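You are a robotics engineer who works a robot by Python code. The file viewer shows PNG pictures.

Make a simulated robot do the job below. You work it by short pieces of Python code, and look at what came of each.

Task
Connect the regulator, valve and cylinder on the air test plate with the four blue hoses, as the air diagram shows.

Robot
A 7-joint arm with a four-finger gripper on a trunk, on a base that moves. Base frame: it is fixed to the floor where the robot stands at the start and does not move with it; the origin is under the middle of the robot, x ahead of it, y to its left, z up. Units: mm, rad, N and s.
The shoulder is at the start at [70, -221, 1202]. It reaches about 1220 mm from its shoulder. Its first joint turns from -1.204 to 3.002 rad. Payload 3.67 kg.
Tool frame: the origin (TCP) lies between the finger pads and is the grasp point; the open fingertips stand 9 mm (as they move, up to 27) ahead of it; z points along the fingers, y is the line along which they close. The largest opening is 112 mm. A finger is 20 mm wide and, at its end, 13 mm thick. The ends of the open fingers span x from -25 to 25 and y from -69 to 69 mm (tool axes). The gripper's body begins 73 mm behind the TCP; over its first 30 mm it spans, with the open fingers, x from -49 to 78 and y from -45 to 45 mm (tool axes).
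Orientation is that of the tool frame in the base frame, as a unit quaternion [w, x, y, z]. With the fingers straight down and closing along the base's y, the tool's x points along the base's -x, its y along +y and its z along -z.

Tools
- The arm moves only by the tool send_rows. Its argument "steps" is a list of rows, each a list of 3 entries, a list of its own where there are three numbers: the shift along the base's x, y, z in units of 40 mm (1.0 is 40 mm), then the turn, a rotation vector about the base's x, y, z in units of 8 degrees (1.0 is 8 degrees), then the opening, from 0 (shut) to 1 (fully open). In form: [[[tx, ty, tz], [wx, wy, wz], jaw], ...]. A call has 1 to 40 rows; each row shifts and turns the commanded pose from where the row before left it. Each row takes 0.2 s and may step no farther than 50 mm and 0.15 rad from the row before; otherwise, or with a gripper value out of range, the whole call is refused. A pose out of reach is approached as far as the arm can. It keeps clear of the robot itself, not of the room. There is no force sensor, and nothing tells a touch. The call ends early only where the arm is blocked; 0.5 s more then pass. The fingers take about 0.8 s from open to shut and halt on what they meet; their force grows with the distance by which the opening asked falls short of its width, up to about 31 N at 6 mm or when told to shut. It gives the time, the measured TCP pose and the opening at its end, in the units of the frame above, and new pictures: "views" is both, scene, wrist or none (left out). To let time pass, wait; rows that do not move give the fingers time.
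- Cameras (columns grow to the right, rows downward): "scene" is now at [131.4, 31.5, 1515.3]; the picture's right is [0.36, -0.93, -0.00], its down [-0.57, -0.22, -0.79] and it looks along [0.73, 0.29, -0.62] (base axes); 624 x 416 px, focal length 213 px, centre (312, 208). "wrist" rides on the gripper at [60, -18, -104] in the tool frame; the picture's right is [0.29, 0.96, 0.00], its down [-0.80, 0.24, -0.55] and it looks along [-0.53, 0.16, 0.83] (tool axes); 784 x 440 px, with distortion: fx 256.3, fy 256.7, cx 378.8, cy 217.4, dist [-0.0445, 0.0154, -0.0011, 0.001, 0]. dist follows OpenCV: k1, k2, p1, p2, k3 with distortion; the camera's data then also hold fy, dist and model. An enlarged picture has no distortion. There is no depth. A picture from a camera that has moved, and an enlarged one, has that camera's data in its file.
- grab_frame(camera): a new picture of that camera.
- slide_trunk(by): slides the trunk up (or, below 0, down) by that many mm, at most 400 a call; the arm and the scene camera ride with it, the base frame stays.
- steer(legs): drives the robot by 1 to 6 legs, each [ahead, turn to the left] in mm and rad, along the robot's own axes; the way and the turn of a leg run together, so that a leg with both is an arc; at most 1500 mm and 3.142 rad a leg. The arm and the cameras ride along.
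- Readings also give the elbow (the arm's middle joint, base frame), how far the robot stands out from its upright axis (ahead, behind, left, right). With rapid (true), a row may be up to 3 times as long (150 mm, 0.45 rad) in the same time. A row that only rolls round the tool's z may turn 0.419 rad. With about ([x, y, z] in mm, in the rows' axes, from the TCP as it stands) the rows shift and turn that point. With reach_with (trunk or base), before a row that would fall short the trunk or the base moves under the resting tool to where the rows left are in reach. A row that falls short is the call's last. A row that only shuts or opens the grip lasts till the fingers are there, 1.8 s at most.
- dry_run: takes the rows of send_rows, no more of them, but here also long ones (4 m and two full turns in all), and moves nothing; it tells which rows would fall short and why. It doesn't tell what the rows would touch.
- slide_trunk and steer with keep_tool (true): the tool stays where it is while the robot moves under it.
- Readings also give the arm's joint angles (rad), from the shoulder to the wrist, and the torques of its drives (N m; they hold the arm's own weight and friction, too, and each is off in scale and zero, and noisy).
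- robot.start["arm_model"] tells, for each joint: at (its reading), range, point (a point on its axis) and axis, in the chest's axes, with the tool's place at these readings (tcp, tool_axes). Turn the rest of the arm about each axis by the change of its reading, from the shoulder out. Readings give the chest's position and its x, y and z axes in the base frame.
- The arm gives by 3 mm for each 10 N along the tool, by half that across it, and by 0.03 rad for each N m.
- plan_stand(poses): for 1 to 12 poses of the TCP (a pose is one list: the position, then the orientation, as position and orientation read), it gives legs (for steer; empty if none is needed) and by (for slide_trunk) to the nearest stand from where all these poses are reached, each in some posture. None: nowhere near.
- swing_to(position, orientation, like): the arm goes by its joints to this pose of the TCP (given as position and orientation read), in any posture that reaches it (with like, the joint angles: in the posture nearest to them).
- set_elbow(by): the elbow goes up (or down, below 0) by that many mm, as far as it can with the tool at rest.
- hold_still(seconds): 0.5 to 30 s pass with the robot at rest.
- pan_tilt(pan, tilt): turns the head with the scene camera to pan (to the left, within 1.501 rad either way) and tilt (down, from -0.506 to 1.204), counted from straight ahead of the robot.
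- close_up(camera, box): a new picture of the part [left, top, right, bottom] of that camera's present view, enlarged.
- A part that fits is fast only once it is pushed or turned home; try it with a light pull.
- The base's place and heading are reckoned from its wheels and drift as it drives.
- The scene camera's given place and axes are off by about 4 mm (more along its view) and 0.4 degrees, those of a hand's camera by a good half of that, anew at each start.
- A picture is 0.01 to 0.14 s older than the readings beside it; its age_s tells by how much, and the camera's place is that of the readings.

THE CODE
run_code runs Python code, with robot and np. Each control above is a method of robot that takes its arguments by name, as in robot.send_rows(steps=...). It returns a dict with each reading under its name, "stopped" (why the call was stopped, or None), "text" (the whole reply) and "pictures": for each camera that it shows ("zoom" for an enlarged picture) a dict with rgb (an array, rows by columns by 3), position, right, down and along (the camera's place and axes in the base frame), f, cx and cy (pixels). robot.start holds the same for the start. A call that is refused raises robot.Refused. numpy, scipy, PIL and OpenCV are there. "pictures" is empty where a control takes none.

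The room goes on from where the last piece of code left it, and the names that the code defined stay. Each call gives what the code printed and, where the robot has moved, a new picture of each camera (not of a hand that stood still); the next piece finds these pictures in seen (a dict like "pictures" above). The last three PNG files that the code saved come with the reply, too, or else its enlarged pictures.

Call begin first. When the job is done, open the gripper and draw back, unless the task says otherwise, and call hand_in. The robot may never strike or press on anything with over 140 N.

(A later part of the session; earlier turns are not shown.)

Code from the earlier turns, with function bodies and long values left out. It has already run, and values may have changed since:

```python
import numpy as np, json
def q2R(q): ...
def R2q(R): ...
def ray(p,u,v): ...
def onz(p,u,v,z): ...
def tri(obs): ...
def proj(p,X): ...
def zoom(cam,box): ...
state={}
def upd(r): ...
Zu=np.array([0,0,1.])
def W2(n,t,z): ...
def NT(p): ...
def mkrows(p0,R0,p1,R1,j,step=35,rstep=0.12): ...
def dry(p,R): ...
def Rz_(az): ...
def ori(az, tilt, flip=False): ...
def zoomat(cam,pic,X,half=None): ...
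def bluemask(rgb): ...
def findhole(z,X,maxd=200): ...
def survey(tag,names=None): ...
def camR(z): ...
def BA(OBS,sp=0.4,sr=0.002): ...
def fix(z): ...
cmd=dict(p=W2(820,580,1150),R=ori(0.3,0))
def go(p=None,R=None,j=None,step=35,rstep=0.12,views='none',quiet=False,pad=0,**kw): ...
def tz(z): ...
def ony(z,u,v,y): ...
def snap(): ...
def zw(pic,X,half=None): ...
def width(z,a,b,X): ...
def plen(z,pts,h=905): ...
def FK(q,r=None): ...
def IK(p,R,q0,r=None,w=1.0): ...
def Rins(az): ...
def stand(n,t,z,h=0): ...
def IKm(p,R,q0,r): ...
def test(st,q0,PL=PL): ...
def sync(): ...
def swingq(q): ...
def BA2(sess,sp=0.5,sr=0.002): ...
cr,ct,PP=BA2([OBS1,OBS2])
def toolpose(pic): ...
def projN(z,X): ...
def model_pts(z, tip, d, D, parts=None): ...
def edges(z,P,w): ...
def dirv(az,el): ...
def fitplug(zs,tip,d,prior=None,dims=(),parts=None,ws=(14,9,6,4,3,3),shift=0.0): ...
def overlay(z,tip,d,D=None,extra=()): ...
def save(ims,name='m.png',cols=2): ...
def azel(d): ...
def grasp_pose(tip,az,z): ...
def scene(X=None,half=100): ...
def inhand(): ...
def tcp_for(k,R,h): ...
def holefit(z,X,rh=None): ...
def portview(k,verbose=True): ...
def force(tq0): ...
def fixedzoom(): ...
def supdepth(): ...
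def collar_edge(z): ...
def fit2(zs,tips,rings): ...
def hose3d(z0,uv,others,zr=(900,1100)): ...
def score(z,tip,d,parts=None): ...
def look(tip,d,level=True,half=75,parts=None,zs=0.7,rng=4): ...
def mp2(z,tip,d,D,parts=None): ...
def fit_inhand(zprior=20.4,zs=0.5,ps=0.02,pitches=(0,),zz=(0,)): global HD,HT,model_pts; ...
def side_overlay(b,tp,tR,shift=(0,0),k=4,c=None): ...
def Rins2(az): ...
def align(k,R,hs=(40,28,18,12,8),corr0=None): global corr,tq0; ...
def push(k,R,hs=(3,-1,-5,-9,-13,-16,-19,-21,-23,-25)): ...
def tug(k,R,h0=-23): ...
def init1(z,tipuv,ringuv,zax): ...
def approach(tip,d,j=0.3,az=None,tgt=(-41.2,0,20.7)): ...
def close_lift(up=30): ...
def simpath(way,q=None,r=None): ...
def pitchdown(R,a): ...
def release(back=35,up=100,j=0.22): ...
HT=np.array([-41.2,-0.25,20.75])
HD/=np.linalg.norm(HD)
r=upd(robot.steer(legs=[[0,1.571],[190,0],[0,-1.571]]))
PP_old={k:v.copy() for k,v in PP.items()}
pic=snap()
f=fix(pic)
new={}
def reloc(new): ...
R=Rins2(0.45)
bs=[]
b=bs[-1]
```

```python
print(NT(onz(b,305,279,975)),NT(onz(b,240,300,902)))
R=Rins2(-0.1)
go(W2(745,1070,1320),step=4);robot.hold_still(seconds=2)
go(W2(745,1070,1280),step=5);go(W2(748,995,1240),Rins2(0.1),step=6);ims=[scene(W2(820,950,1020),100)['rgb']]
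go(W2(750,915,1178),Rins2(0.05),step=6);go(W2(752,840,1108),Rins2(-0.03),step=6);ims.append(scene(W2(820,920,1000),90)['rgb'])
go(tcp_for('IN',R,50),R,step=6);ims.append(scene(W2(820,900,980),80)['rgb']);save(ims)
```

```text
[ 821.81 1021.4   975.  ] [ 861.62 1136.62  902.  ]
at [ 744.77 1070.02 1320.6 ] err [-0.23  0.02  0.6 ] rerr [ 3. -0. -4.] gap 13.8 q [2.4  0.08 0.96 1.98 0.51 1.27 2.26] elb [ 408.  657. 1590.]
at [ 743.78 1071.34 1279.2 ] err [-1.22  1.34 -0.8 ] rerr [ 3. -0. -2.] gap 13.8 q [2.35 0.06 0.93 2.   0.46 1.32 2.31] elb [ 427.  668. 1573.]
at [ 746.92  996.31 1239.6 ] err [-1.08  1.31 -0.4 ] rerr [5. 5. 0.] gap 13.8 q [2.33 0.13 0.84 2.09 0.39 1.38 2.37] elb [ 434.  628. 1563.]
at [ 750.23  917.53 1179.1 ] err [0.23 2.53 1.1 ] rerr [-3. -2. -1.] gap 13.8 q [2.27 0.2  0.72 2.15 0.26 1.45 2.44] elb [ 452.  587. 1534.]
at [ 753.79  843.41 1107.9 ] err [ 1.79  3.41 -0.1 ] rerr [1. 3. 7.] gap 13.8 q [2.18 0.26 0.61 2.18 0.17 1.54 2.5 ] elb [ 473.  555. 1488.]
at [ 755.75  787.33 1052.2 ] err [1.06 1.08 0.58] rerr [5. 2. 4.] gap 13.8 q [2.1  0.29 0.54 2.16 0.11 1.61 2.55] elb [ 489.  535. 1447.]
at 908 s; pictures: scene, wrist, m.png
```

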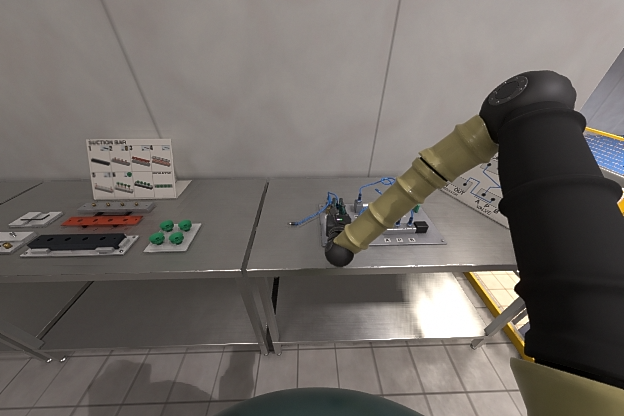

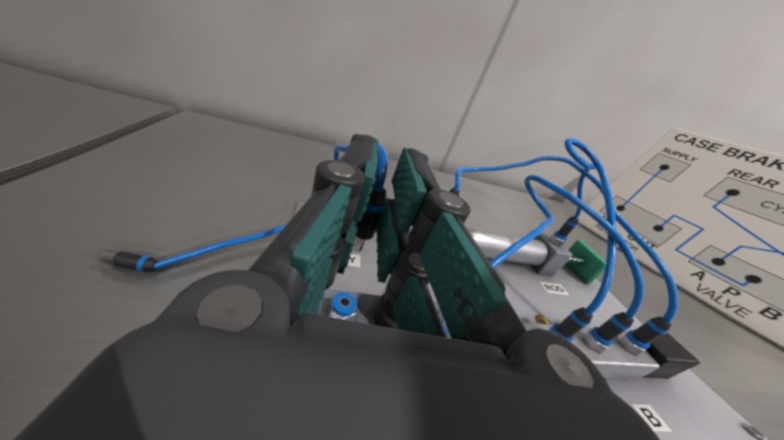

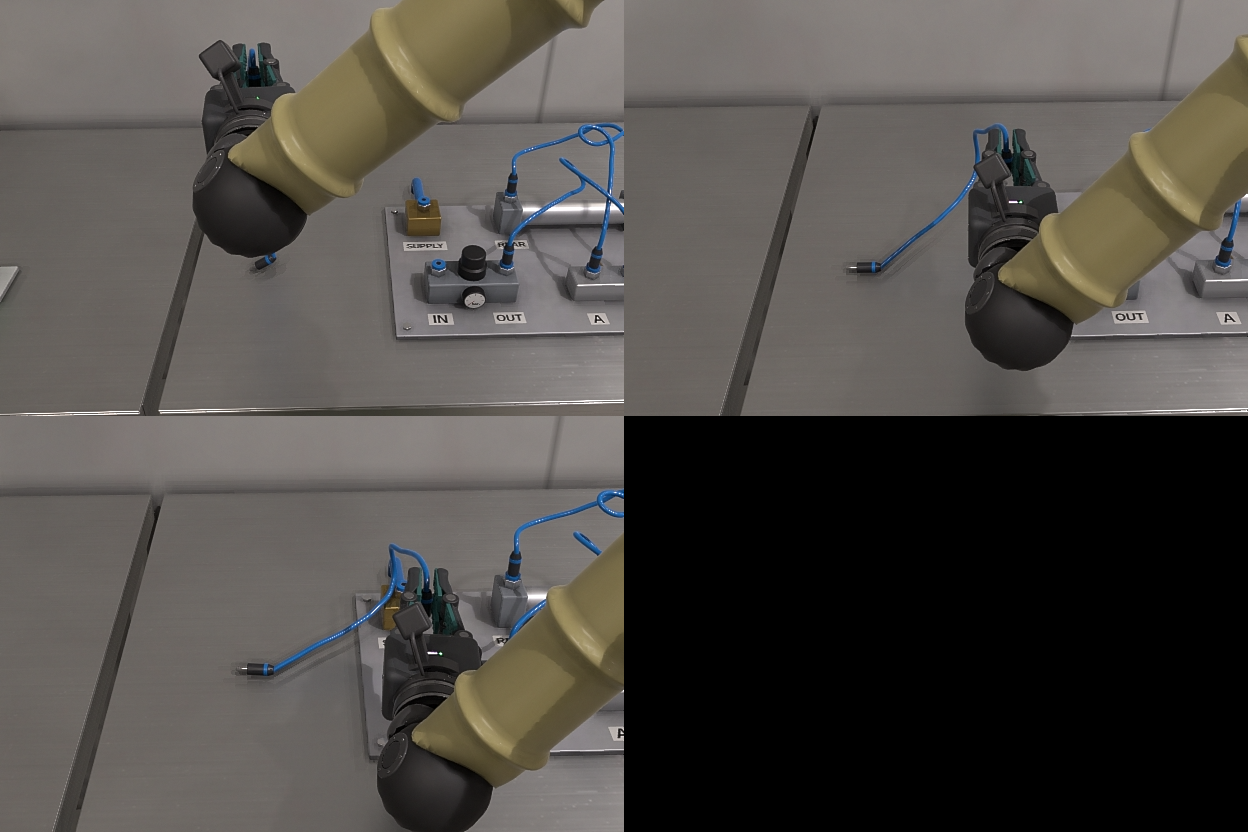

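```python
def refine(k,R,hs=(46,40,34,28),c=None):
    Xs=[]
    for h in hs:
        go(tcp_for(k,R,h)+(0 if c is None else c),R,step=6,quiet=True);pic=snap();z=zw(pic,PP[k]+5*Zu);e=findhole(z,PP[k],80)
        hf=holefit(z,onz(z,*e[0],PP[k][2]) if e else PP[k],4.25)
        if hf:Xs.append(hf[0]);print(NT(hf[0]-PP[k]),hf[2])
    if Xs:PP[k]=(np.sum(Xs,0)+0.7*PP[k])/(len(Xs)+0.7)
refine('IN',R)
vs=align('IN',R,hs=(24,18,12,8),corr0=W2(-1,-1.5,0));print(state['q'])
save([v['im'] for v in vs[-2:]])
```

```text
[-0.68 -0.23  0.  ] 72
[ 0.74 -0.62  0.  ] 72
[ 2.1  -0.47  0.  ] 72
[-0.93 -1.11  0.  ] 72
IN h=25.1 tip-port(reading) [ 1.39  0.2  25.07] tool-cmd [2.44 1.46 1.11] | by picture [ 1.29  0.65 24.88] n=72 tq [43.06 -1.4  10.19 -3.37 -0.86  1.27  0.08]
IN h=18.6 tip-port(reading) [-1.07 -0.54 18.56] tool-cmd [1.31 1.38 1.5 ] | by picture [-1.   -0.53 18.64] n=50 tq [43.46 -1.29 10.46 -2.66 -0.87  1.27 -0.06]
IN h=12.4 tip-port(reading) [ 0.28 -0.54 12.38] tool-cmd [2.04 1.03 1.69] | by picture [-0.15 -0.37 11.9 ] n=36 tq [42.92 -0.96  9.98 -3.28 -0.92  1.46  0.02]
IN h=7.9 tip-port(reading) [ 0.57 -0.31  7.94] tool-cmd [2.27 1.13 1.2 ] | by picture [0.49 0.27 7.7 ] n=27 tq [42.67 -0.28  9.52 -2.86 -0.73  1.4  -0.06]
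corr [-1.83 -1.77 -1.1 ]
[2.02 0.27 0.51 2.13 0.07 1.64 2.58]
at 918 s; pictures: scene, wrist, m.png
```

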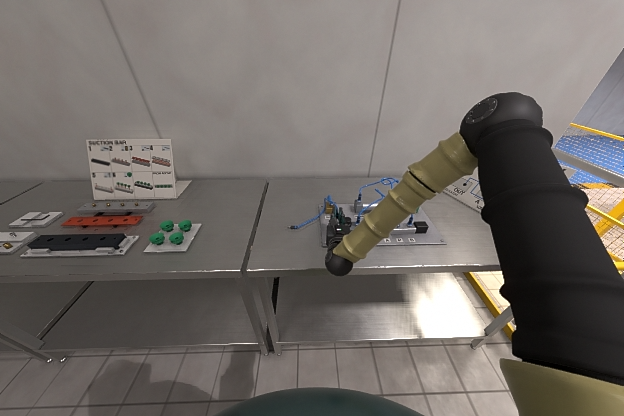

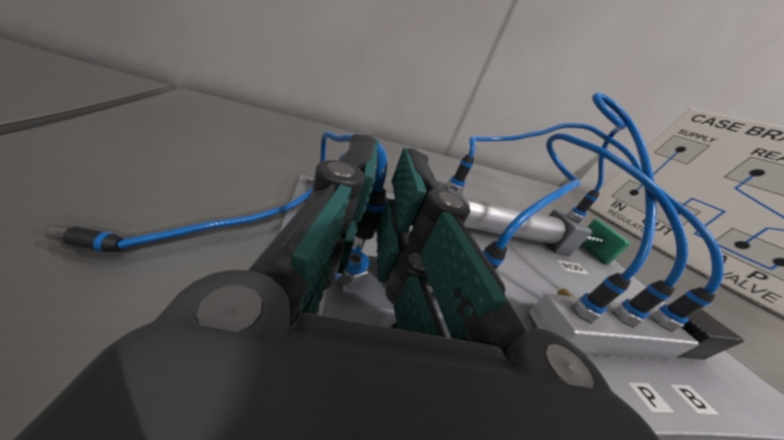

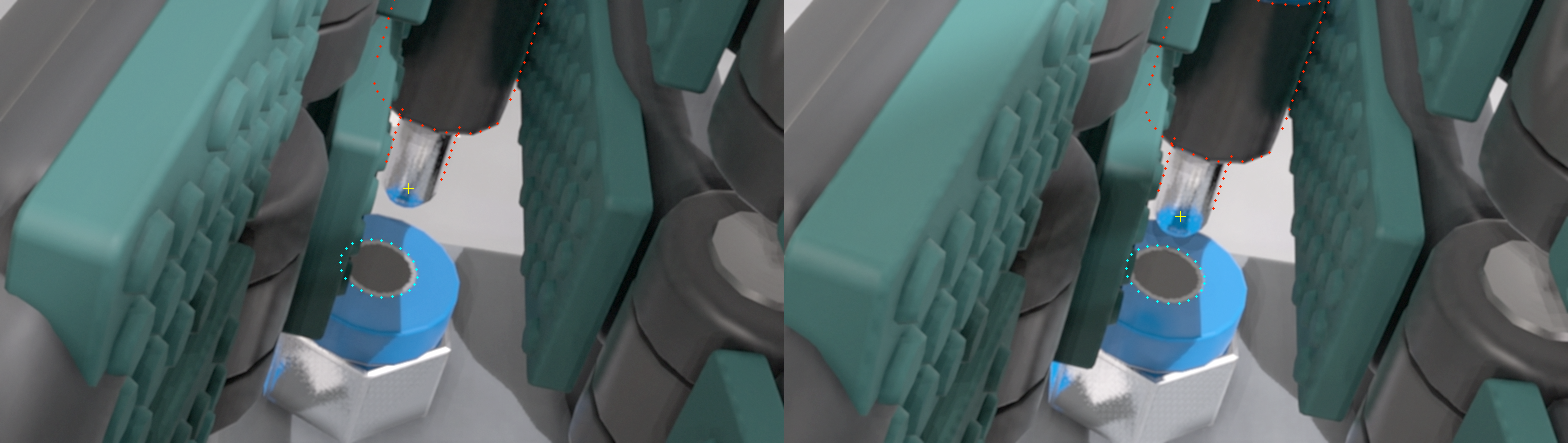

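```python
vs=push('IN',R);save([v['im'] for v in (vs[1],vs[-1])])
```

```text
3 tip-port [1.8  0.83 3.37] F [-1.03  0.63  0.72]
-1 tip-port [-0.23 -0.04 -0.93] F [-1.92  0.23  1.01]
-5 tip-port [-0.   -0.27 -4.  ] F [-0.86  0.14 -3.26]
-9 tip-port [ 0.17  0.31 -5.94] F [ 1.64 -0.17 -4.65]
-13 tip-port [-0.5  -1.52 -7.74] F [ 2.85 -0.13 -9.84]
-16 tip-port [  0.12   0.08 -11.31] F [ 0.77 -0.6  -8.41]
-19 tip-port [  0.06   0.29 -12.46] F [  1.33   1.41 -11.67]
-21 tip-port [ -0.33  -0.67 -13.98] F [  2.25   0.32 -18.71]
-23 tip-port [ -0.81   0.15 -12.67] F [ -0.4    2.14 -23.45]
at 929 s; pictures: scene, wrist, m.png
```

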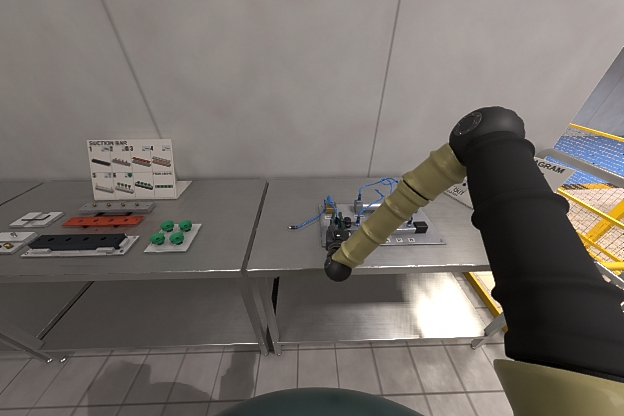

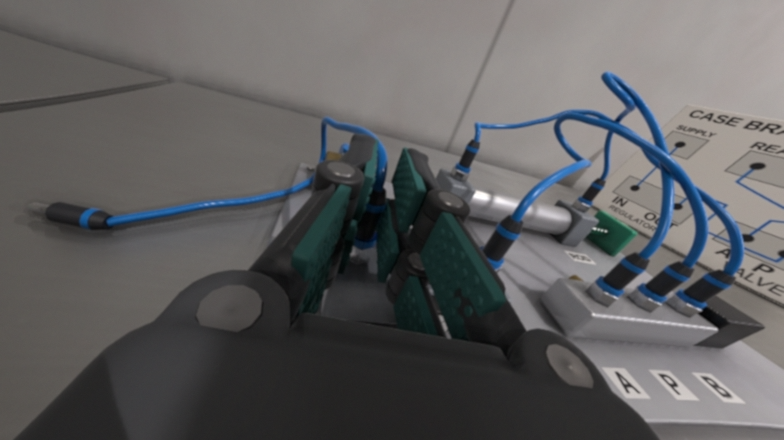

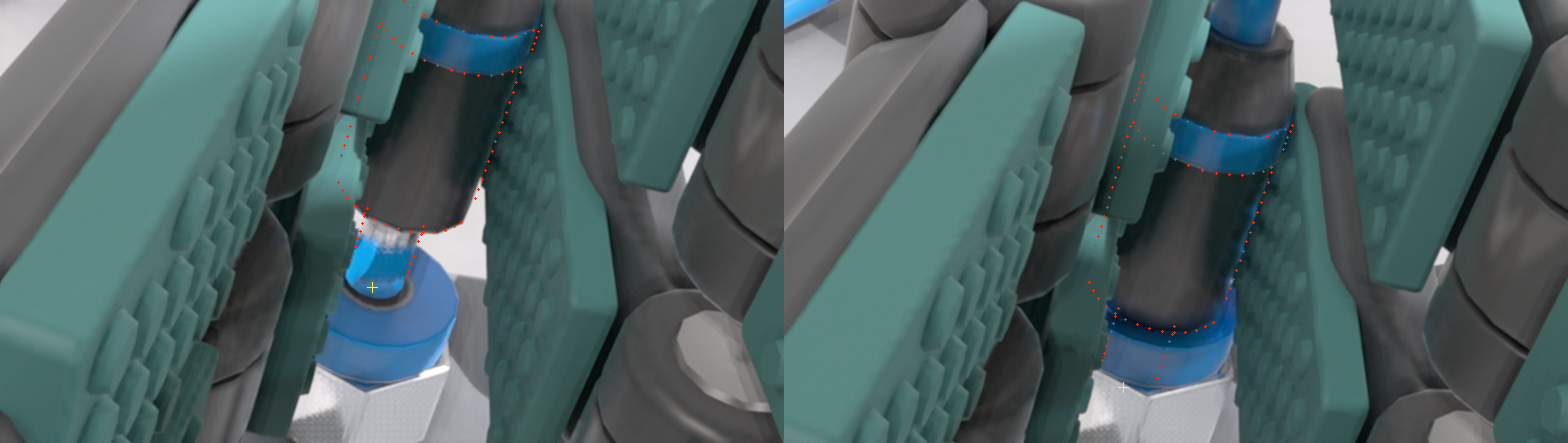

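```python
ims=tug('IN',R,-23)
z=release(back=45,up=130,j=0.175);ims.append(z['rgb'])
go(W2(720,950,1130),ori(np.pi,-0.6),j=0.7,step=20,rstep=0.08)
go(W2(790,1020,1020),ori(1.9,0),step=20,rstep=0.08)
ims.append(scene(W2(820,900,980),80)['rgb']);save(ims)
```

```text
pull -14.5 [ 2.74 -1.03 -2.9 ] 988.5
pull -12.5 [-1.9   0.37  4.59] 988.6
seat -23 [ -0.18   0.31 -23.13] 988.0
seat -15 [ 2.17 -0.53 -3.44] 988.5
at [ 709.47  789.35 1121.3 ] err [1.12 0.9  1.68] rerr [ 1. -1.  3.] gap 19.7 q [2.23 0.33 0.58 2.3  0.18 1.63 2.5 ] elb [ 453.  522. 1500.]
at [ 720.98  952.1  1131.3 ] err [0.98 2.1  1.3 ] rerr [4. 3. 1.] gap 78.3 q [2.33 0.25 0.9  1.95 1.48 0.91 1.66] elb [ 428.  575. 1556.]
at [ 791.47 1023.24 1020.  ] err [1.47 3.24 0.  ] rerr [-3.  2. -5.] gap 78.3 q [1.99 0.07 0.97 1.36 2.15 1.16 2.25] elb [ 527.  659. 1415.]
at 948 s; pictures: scene, wrist, m.png
```

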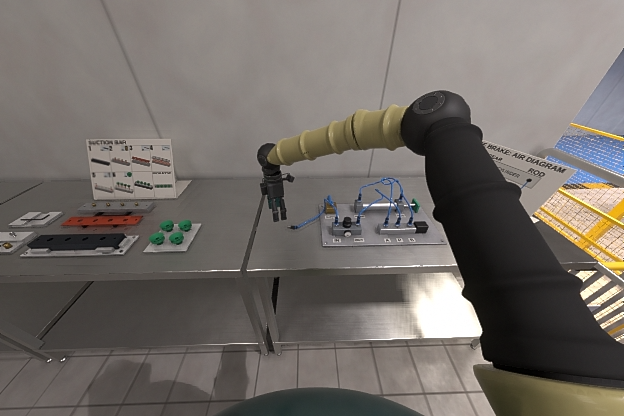

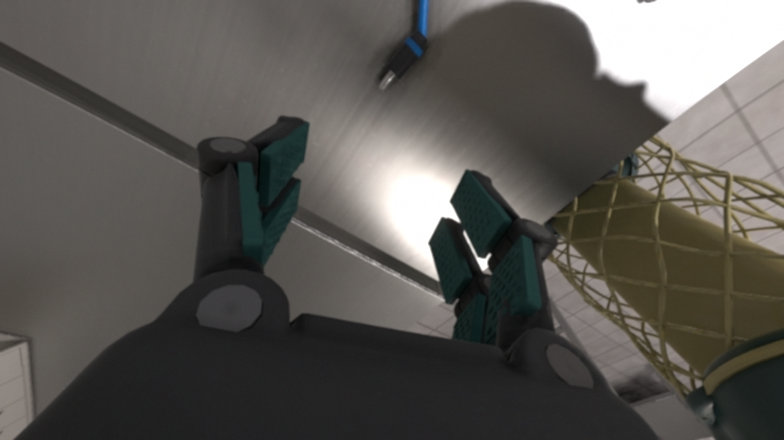

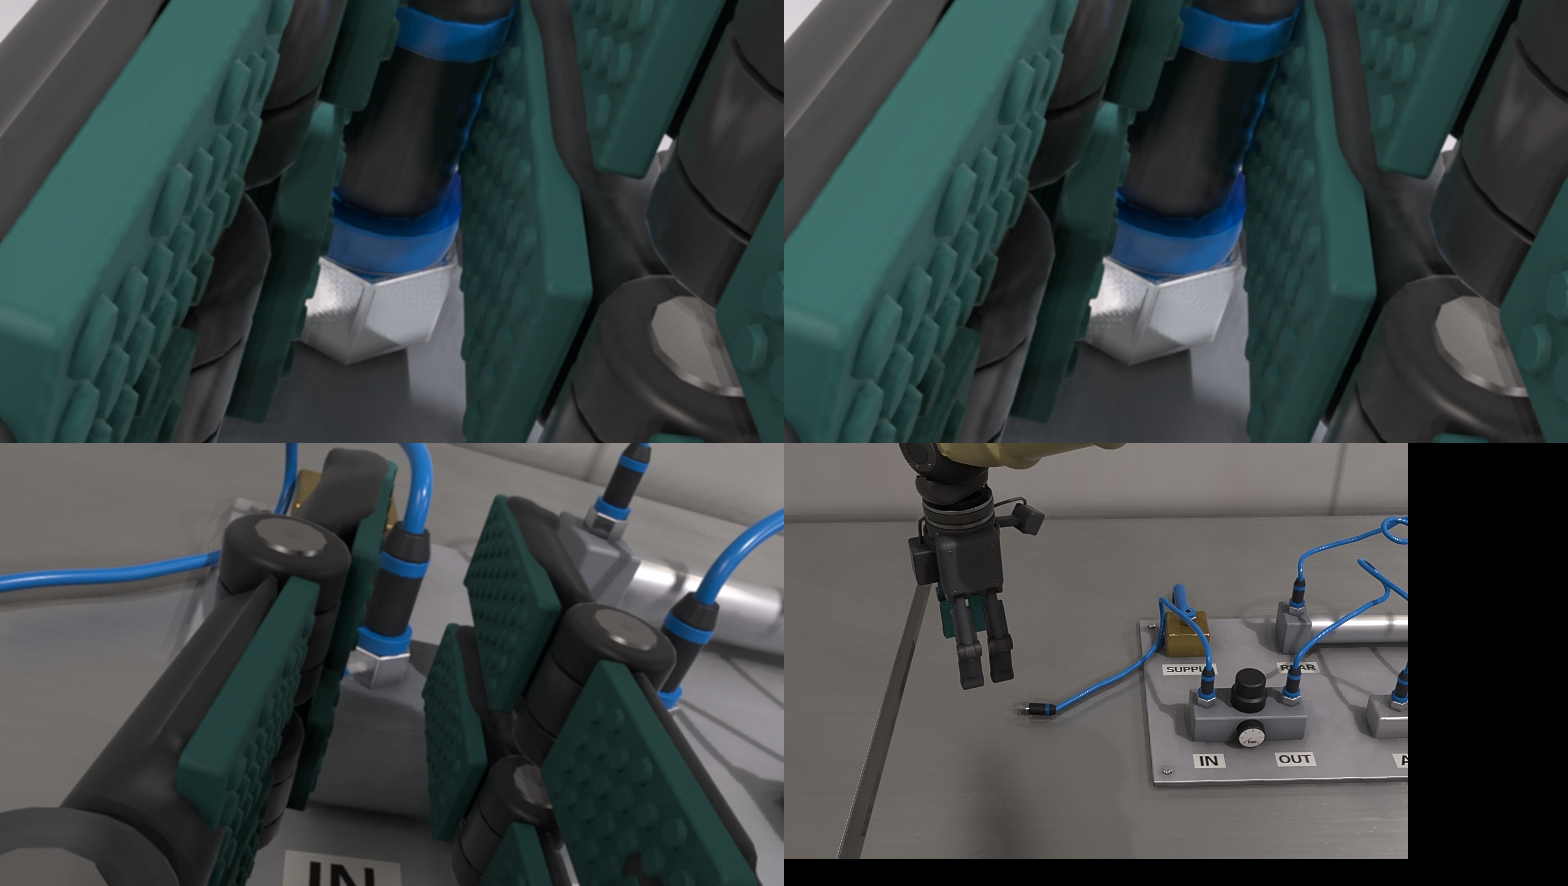

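```python
pic=snap();f=fix(pic);g_=onz(f,413,46,909)
go(W2(NT(g_)[0],NT(g_)[1]+15,995),ori(1.8,0),j=0.6,step=20)
pic=snap();Ha=zw(pic,g_,100);save([Ha['rgb']])
```

```text
at [809.81 969.45 995.  ] err [-0.52  2.07  0.  ] rerr [ 0.  0. -4.] gap 67.1 q [1.97 0.13 0.92 1.37 2.14 1.13 2.29] elb [ 528.  628. 1404.]
at 950 s; pictures: scene, wrist, m.png
```

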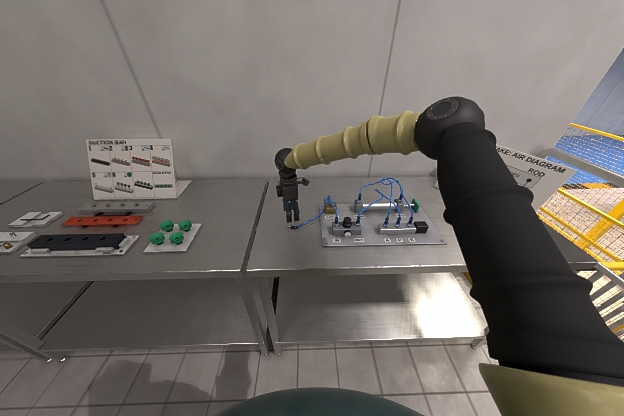

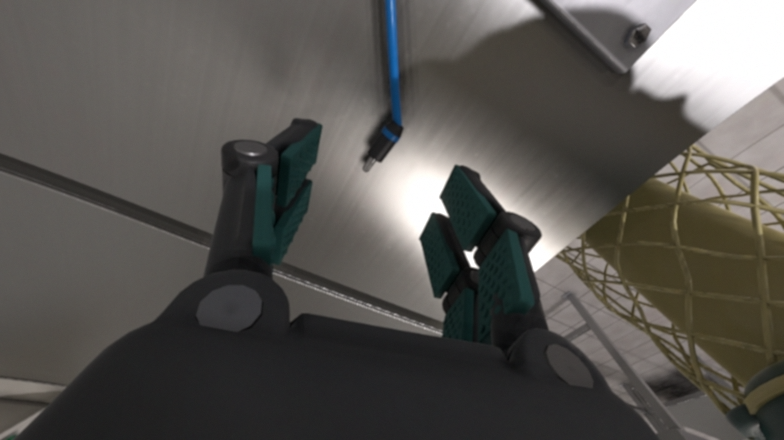

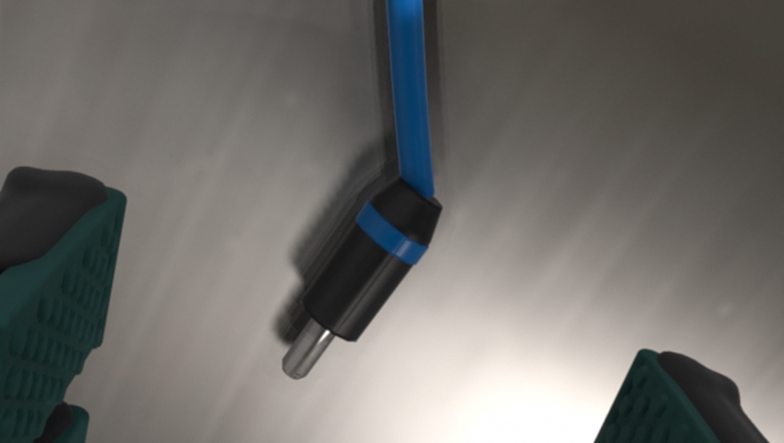

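```python
tip,d=init1(Ha,(292,370),(392,231),909.0)
a=azel(d)[0];da=0.35;azg=a+da;print(a,azg)
ims=approach(tip,d,j=0.33,az=azg,tgt=(0.8-43*np.cos(da),5-43*np.sin(da),20.7))[-1:]
for j in(0.28,0.24,0.2,0.17,0.14):go(j=j,pad=1,quiet=True)
z,pic=inhand();ims.append(overlay(tz(z),np.array([-41.3,0,20.7]),np.array([-1.,0,0])))
save(ims)
```

```text
[812.94 987.4  908.81] (np.float64(1.469733870605098), np.float64(0.00019447502580493495))
1.469733870605098 1.819733870605098
tool-cmd [1.86 0.83 2.81] tip [812.07 986.79 908.63] [1.46 0.  ] | in tool [-36.99  -6.36  54.64] [-0.94 -0.35 -0.01]
tool-cmd [2.44 3.15 2.62] tip [811.85 989.46 908.07] [1.47 0.  ] | in tool [-40.1   -8.96  34.08] [-0.94 -0.34 -0.  ]
tool-cmd [2.22 1.92 1.77] tip [813.07 987.87 908.2 ] [1.47 0.  ] | in tool [-39.12 -10.66  24.93] [-0.94 -0.34 -0.  ]
tool-cmd [0.82 0.89 2.06] tip [811.91 986.93 908.  ] [1.47 0.  ] | in tool [-39.25 -10.63  20.71] [-0.94 -0.34 -0.  ]
off [-2.8  -1.25 -2.84] last e [ 0.94 -0.11 -0.01]
at 961 s; pictures: scene, wrist, m.png
```

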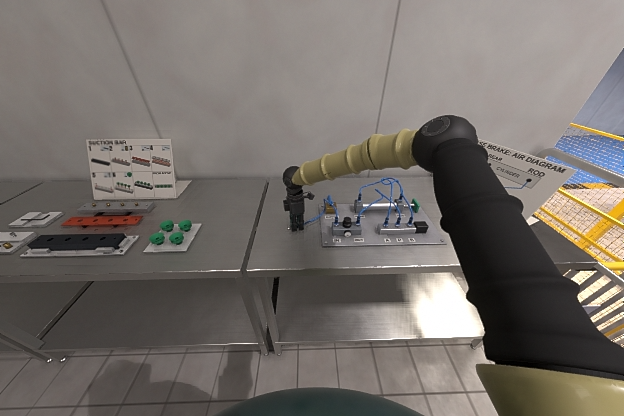

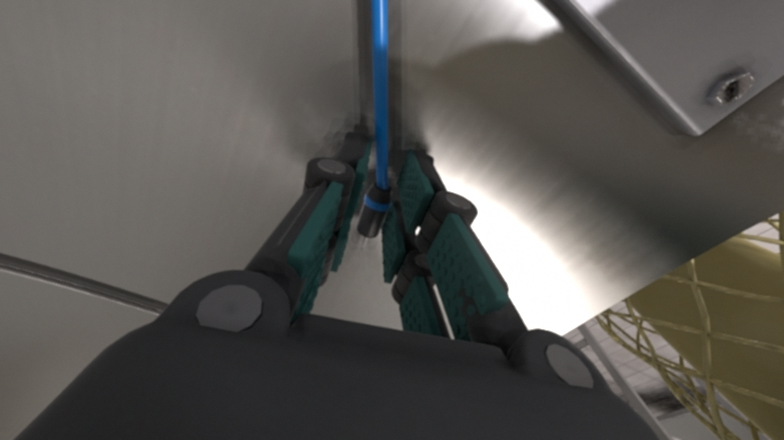

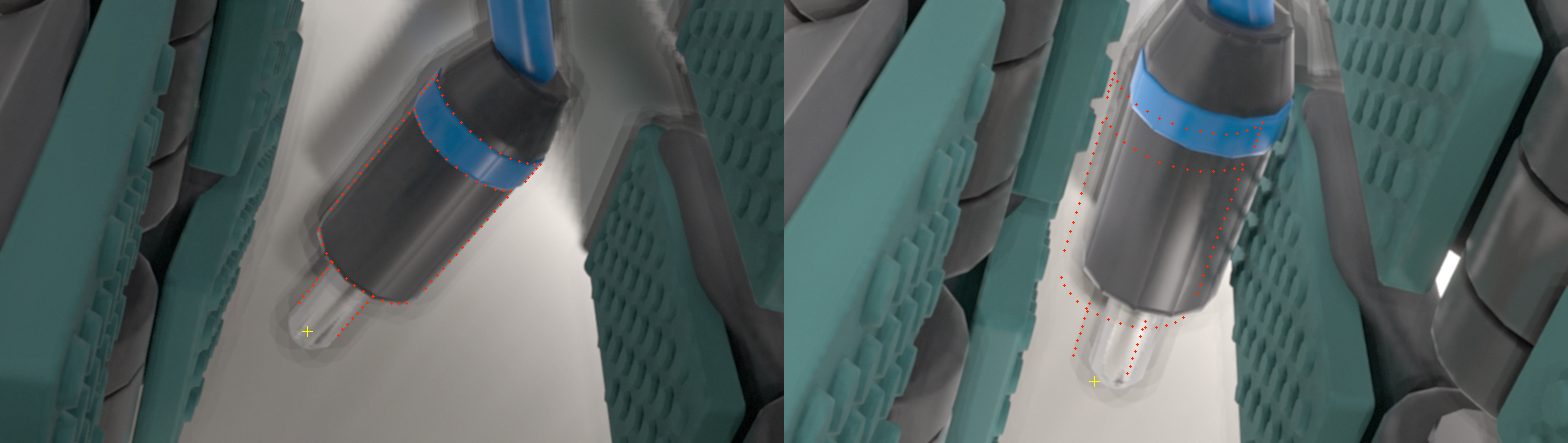

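```python
go(cmd['p']+cmd['R']@[1.3,1.2,0],step=2)
go(j=0.0,pad=3,quiet=True);ims=[fit_inhand(zs=1,ps=0.2,pitches=np.arange(-0.1,0.5,0.05))]
go(cmd['p']+W2(0,-5,30),step=6);ims.append(fit_inhand(zs=1,ps=0.2,pitches=np.arange(-0.1,0.5,0.05)));save(ims)
for az in(-0.6,-0.75):
    R=Rins2(az);simpath([(W2(830,950,1100),ori(2.2,0)),(W2(880,900,1130),ori(2.5,-0.8)),(tcp_for('SUP',R,60),R),(tcp_for('SUP',R,-20),R)])
```

```text
at [810.57 946.12 926.8 ] err [0.97 2.3  0.13] rerr [ 0.  0. -2.] gap 15.5 q [1.91 0.15 0.88 1.39 2.08 1.05 2.28] elb [ 538.  617. 1372.]
gap 14.0 HT [-40.18  -0.35  20.24] HD [-1.0, 0.0, -0.013] ring [-6.18 -0.36 20.67]
at [809.56 940.19 957.4 ] err [-0.04  1.37  0.73] rerr [ 0.  0. -2.] gap 14.0 q [1.94 0.17 0.89 1.4  2.1  1.08 2.27] elb [ 532.  609. 1389.]
gap 14.0 HT [-40.41  -0.35  20.38] HD [-1.0, -0.0, -0.018] ring [-6.42 -0.34 20.99]
[ 830.  950. 1100.] [2.03 0.18 1.03 1.3  2.15 1.3  1.84] 0.0 [ 513.  605. 1432.]
[ 880.  900. 1130.] [2.23 0.02 0.74 1.5  1.55 1.17 1.98] 0.0 [ 471.  682. 1517.]
[ 903.  801. 1060.] [ 2.11 -0.17  0.35  1.63  0.88  1.44  2.63] 0.0 [ 499.  768. 1454.]
[903. 801. 980.] [ 1.98 -0.19  0.31  1.56  0.85  1.47  2.69] 0.0 [ 525.  778. 1391.]
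every row is in reach
[ 830.  950. 1100.] [2.03 0.18 1.03 1.3  2.15 1.3  1.84] 0.0 [ 513.  605. 1432.]
[ 880.  900. 1130.] [2.23 0.02 0.74 1.5  1.55 1.17 1.98] 0.0 [ 471.  682. 1517.]
[ 905.  803. 1060.] [ 2.09 -0.22  0.34  1.54  1.05  1.48  2.57] 0.0 [ 501.  792. 1440.]
[905. 803. 980.] [ 1.96 -0.24  0.3   1.47  1.03  1.51  2.63] 0.0 [ 524.  801. 1377.]
every row is in reach
at 966 s; pictures: scene, wrist, m.png
```

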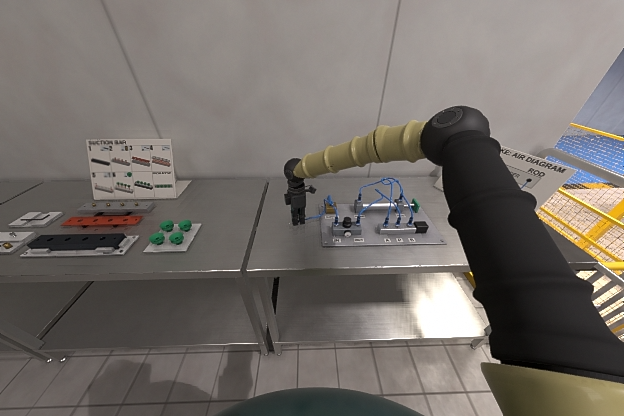

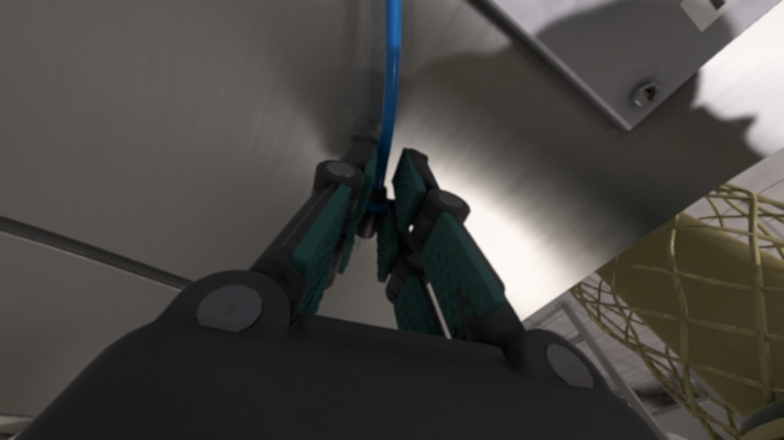

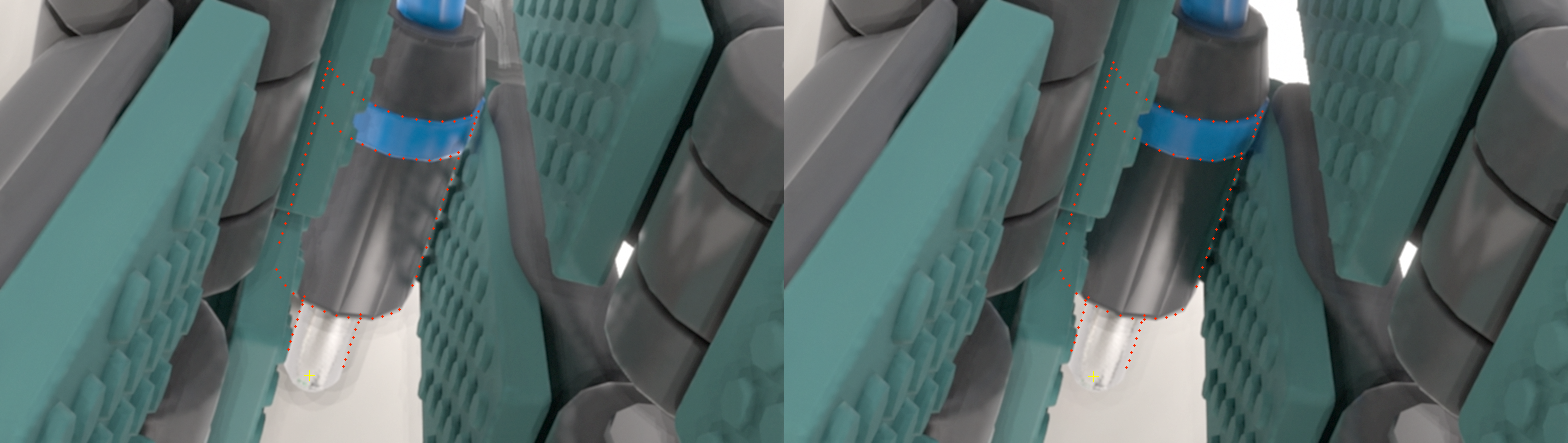

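```python
print(HT,HD,{k:np.round(NT(v),1) for k,v in PP.items()})
print(state.keys() if hasattr(state,'keys') else state)
a=robot.grab_frame(camera='scene'); b=robot.grab_frame(camera='wrist')
from PIL import Image
Image.fromarray(a['pictures']['scene']['rgb']).save('s.png'); Image.fromarray(b['pictures']['wrist']['rgb']).save('w.png')
```

```text
[-40.41  -0.35  20.38] [-1.   -0.   -0.02] {'IN': array([775.6, 784. , 960.4]), 'OUT': array([775.2, 694.6, 960.4]), 'SUP': array([920.3, 789.4, 960.4]), 'REAR': array([920. , 660.4, 973.5]), 'P': array([770. , 529.7, 955.4]), 'A': array([770. , 579.6, 955.4]), 'B': array([769.9, 479.7, 955.4]), 'ROD': array([919.9, 468.5, 973.4])}
dict_keys(['p', 'R', 'gap', 'q', 'r'])
at 966 s; pictures: s.png, w.png
```

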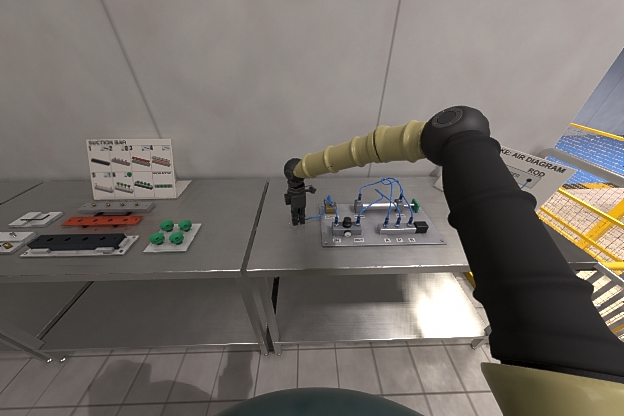

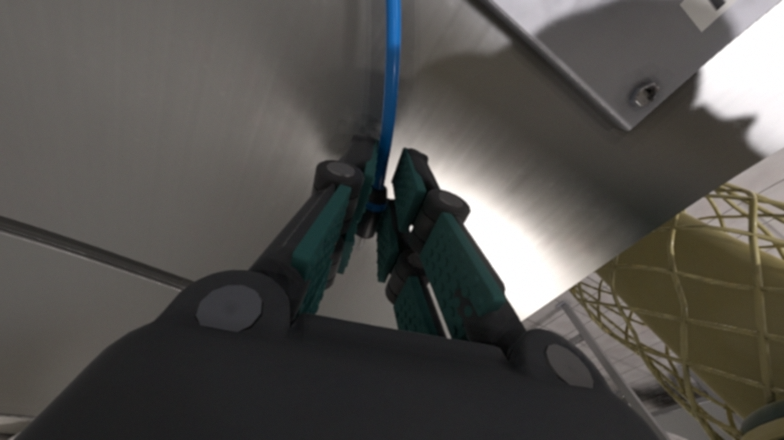

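```python
go(W2(830,950,1100),ori(2.2,0),step=10,rstep=.05)
z1=scene(W2(840,830,1020),220)
go(W2(880,900,1130),ori(2.5,-0.8),step=10,rstep=.05)
z2=scene(W2(840,830,1020),220)
save([z1['rgb'],z2['rgb']])
```

```text
at [ 830.32  954.31 1101.8 ] err [0.32 4.31 1.8 ] rerr [ 1.  4. -4.] gap 14.0 q [2.03 0.17 1.03 1.3  2.15 1.3  1.84] elb [ 515.  604. 1437.]
at [ 881.07  903.78 1131.8 ] err [1.07 3.78 1.8 ] rerr [ 4. -1. -4.] gap 14.0 q [2.23 0.01 0.73 1.5  1.56 1.16 1.98] elb [ 471.  687. 1520.]
at 974 s; pictures: scene, wrist, m.png
```

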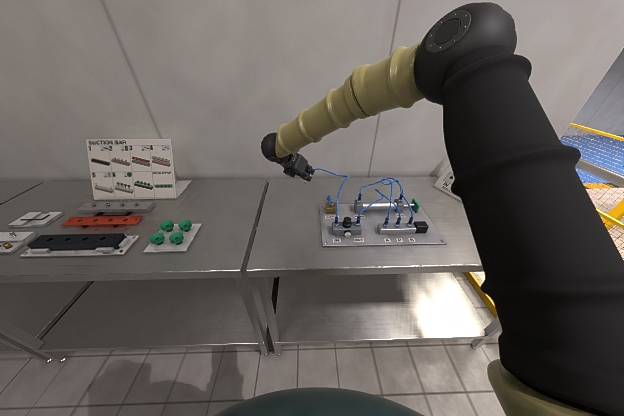

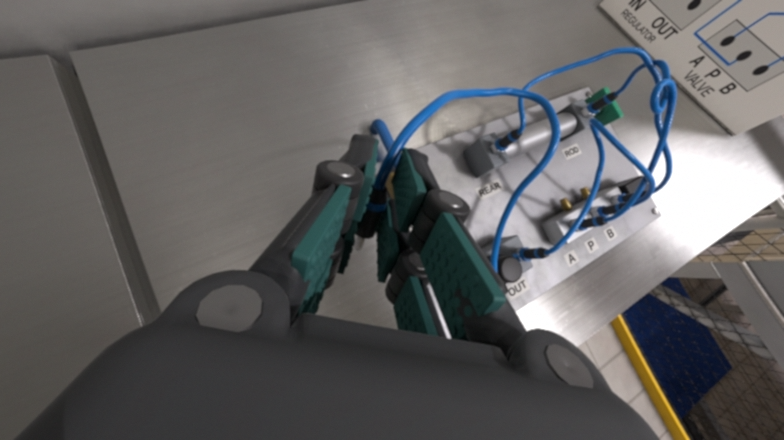

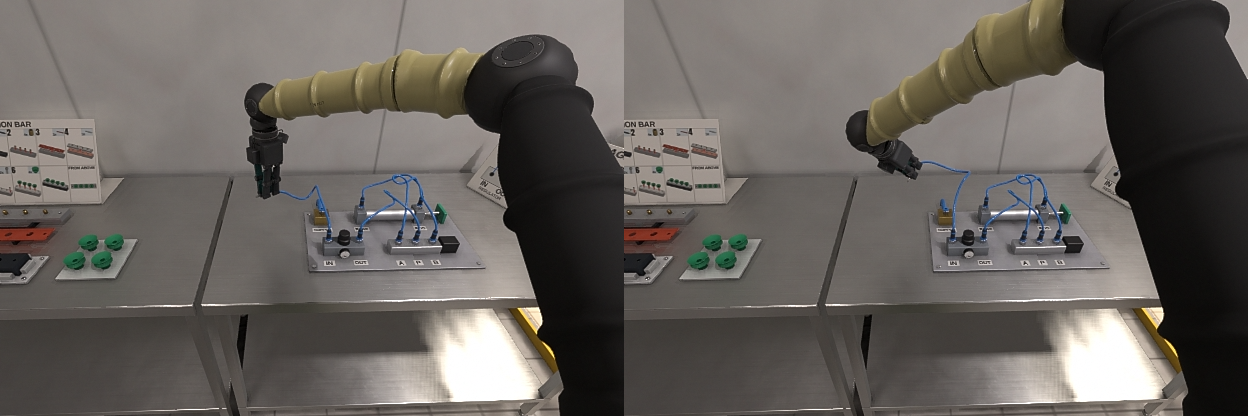

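```python
R=Rins2(-0.7)
print(NT(tcp_for('SUP',R,80)), NT(R[:,2]))
go(tcp_for('SUP',R,85)+W2(0,15,0),R,step=8,rstep=.05)
z1=scene(W2(870,800,1020),160)
pic=snap(); z2=zw(pic,PP['SUP']+20*Zu,80)
im=fit_inhand(zs=1,ps=.2,pitches=(-.1,-.05,0,.05,.1))
save([z1['rgb'],z2['rgb'],im])
```

```text
[ 903.9   802.68 1080.42] [ 0.76 -0.64  0.02]
at [ 905.33  820.48 1086.6 ] err [1.44 2.8  1.18] rerr [ 6. -4. -1.] gap 14.0 q [ 2.11 -0.17  0.41  1.56  0.98  1.51  2.54] elb [ 497.  774. 1454.]
gap 14.0 HT [-40.25  -0.32  20.32] HD [-1.0, -0.0, -0.017] ring [-6.26 -0.3  20.89]
at 978 s; pictures: scene, wrist, m.png
```

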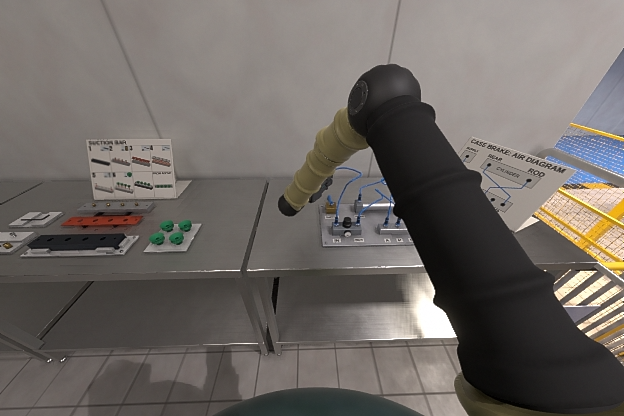

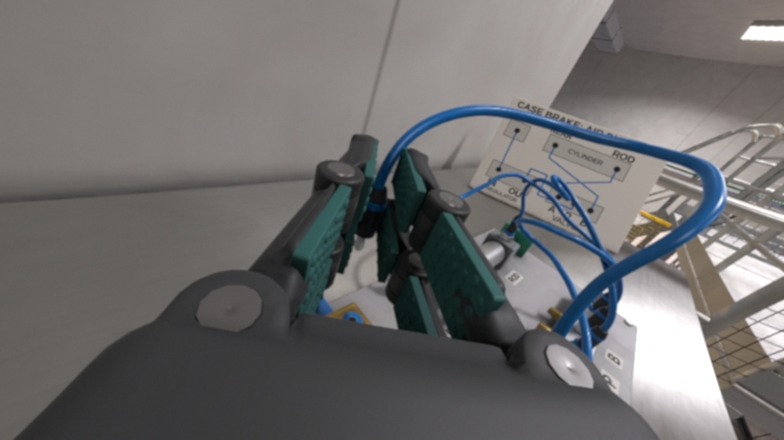

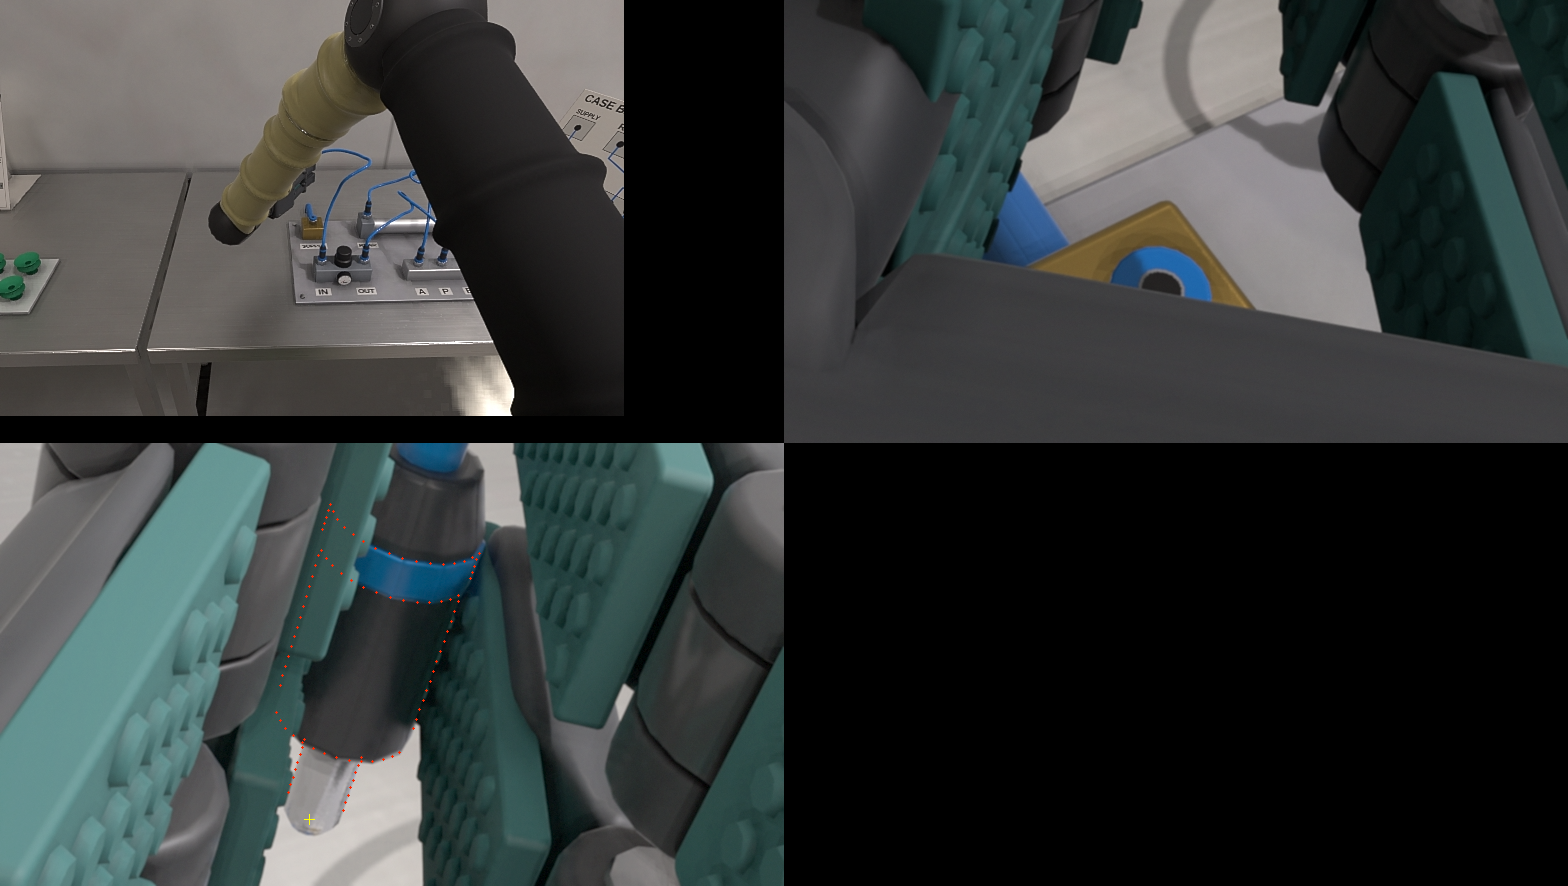

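```python
R=Rins2(-0.7)
go(tcp_for('SUP',R,60),R,step=6,rstep=.05)
refine('SUP',R)
print(NT(PP['SUP']))
v=portview('SUP'); z1=scene(W2(870,800,1020),160)
save([v['im'],z1['rgb']])
```

```text
at [ 904.27  805.45 1061.5 ] err [0.27 2.8  1.22] rerr [ 6. -3. -1.] gap 14.0 q [ 2.08 -0.16  0.39  1.57  0.96  1.51  2.57] elb [ 508.  768. 1442.]
[ 0.26 -0.45  0.  ] 72
[ 2.36 -1.93  0.  ] 72
[ 0.69 -0.63  0.  ] 72
[ 0.43 -1.58  0.  ] 72
[921.05 788.37 960.38]
SUP h=30.3 tip-port(reading) [ 1.64  3.05 30.26] tool-cmd [2.26 1.81 2.28] | by picture [ 2.09  3.63 30.12] n=72 tq [ 50.54   6.28   4.29 -11.03  -0.83   1.39  -0.03]
at 986 s; pictures: scene, wrist, m.png
```

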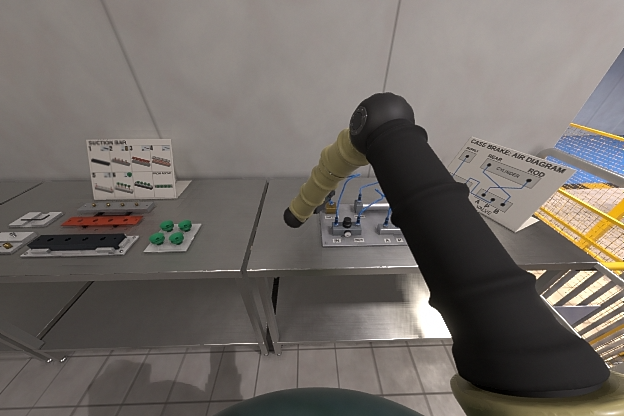

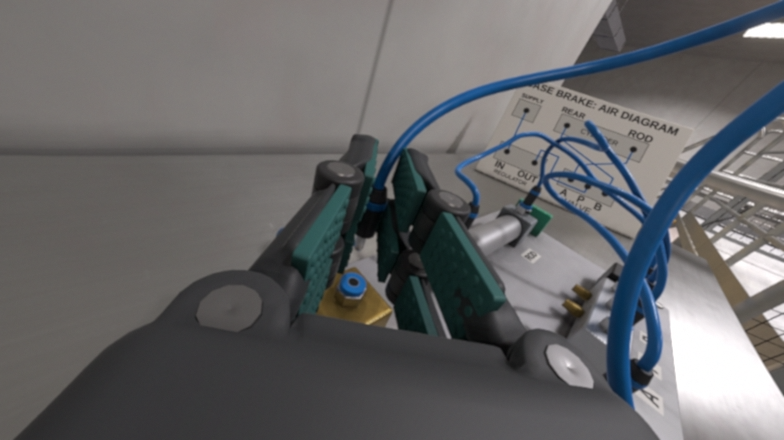

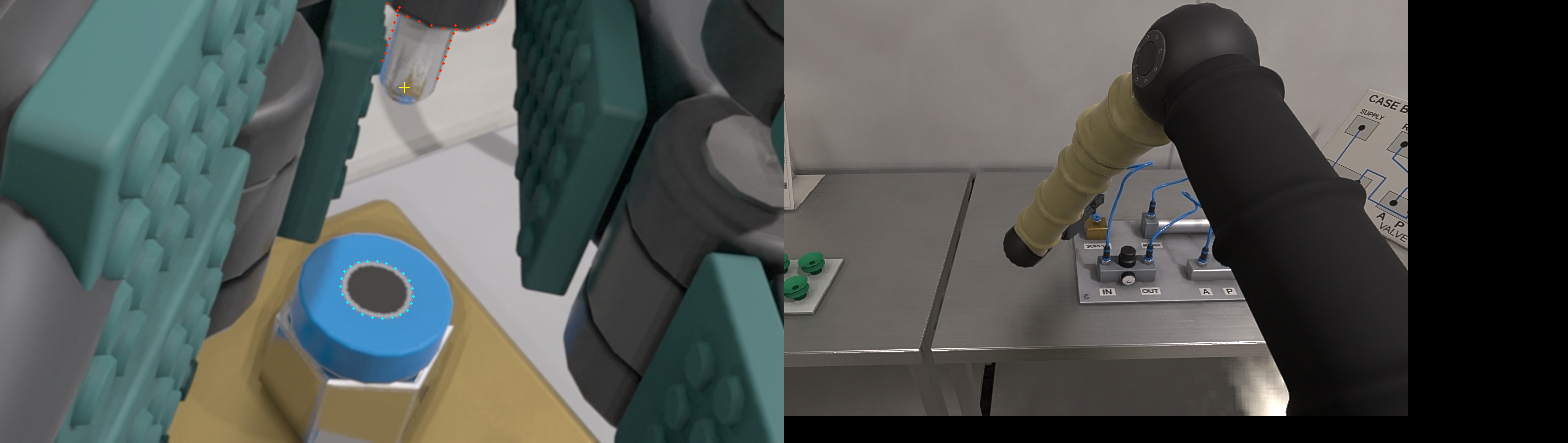

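```python
vs=align('SUP',R,hs=(24,18,12,8),corr0=W2(-1.5,-2.8,-1.5))
save([v['im'] for v in vs])
```

```text
SUP h=24.2 tip-port(reading) [ 0.75  0.78 24.2 ] tool-cmd [2.17 3.38 1.74] | by picture [ 0.71  0.08 24.69] n=72 tq [ 50.62   5.77   4.29 -10.    -0.8    1.33  -0.02]
SUP h=18.1 tip-port(reading) [ 0.71 -0.57 18.1 ] tool-cmd [2.75 2.11 2.29] | by picture [ 0.48 -0.58 17.95] n=55 tq [50.06  6.43  3.98 -9.74 -0.71  1.3  -0.03]
SUP h=12.8 tip-port(reading) [-1.11  0.38 12.76] tool-cmd [1.32 2.75 2.95] | by picture [-0.27  0.82 13.03] n=53 tq [50.35  5.75  3.88 -9.87 -0.9   1.38  0.01]
SUP h=8.5 tip-port(reading) [-1.7  -0.94  8.48] tool-cmd [0.52 1.8  3.12] | by picture [-1.03 -0.5   8.63] n=44 tq [ 50.72   5.54   3.75 -10.86  -0.83   1.39  -0.08]
corr [-1.94 -2.71 -2.91]
at 991 s; pictures: scene, wrist, m.png
```

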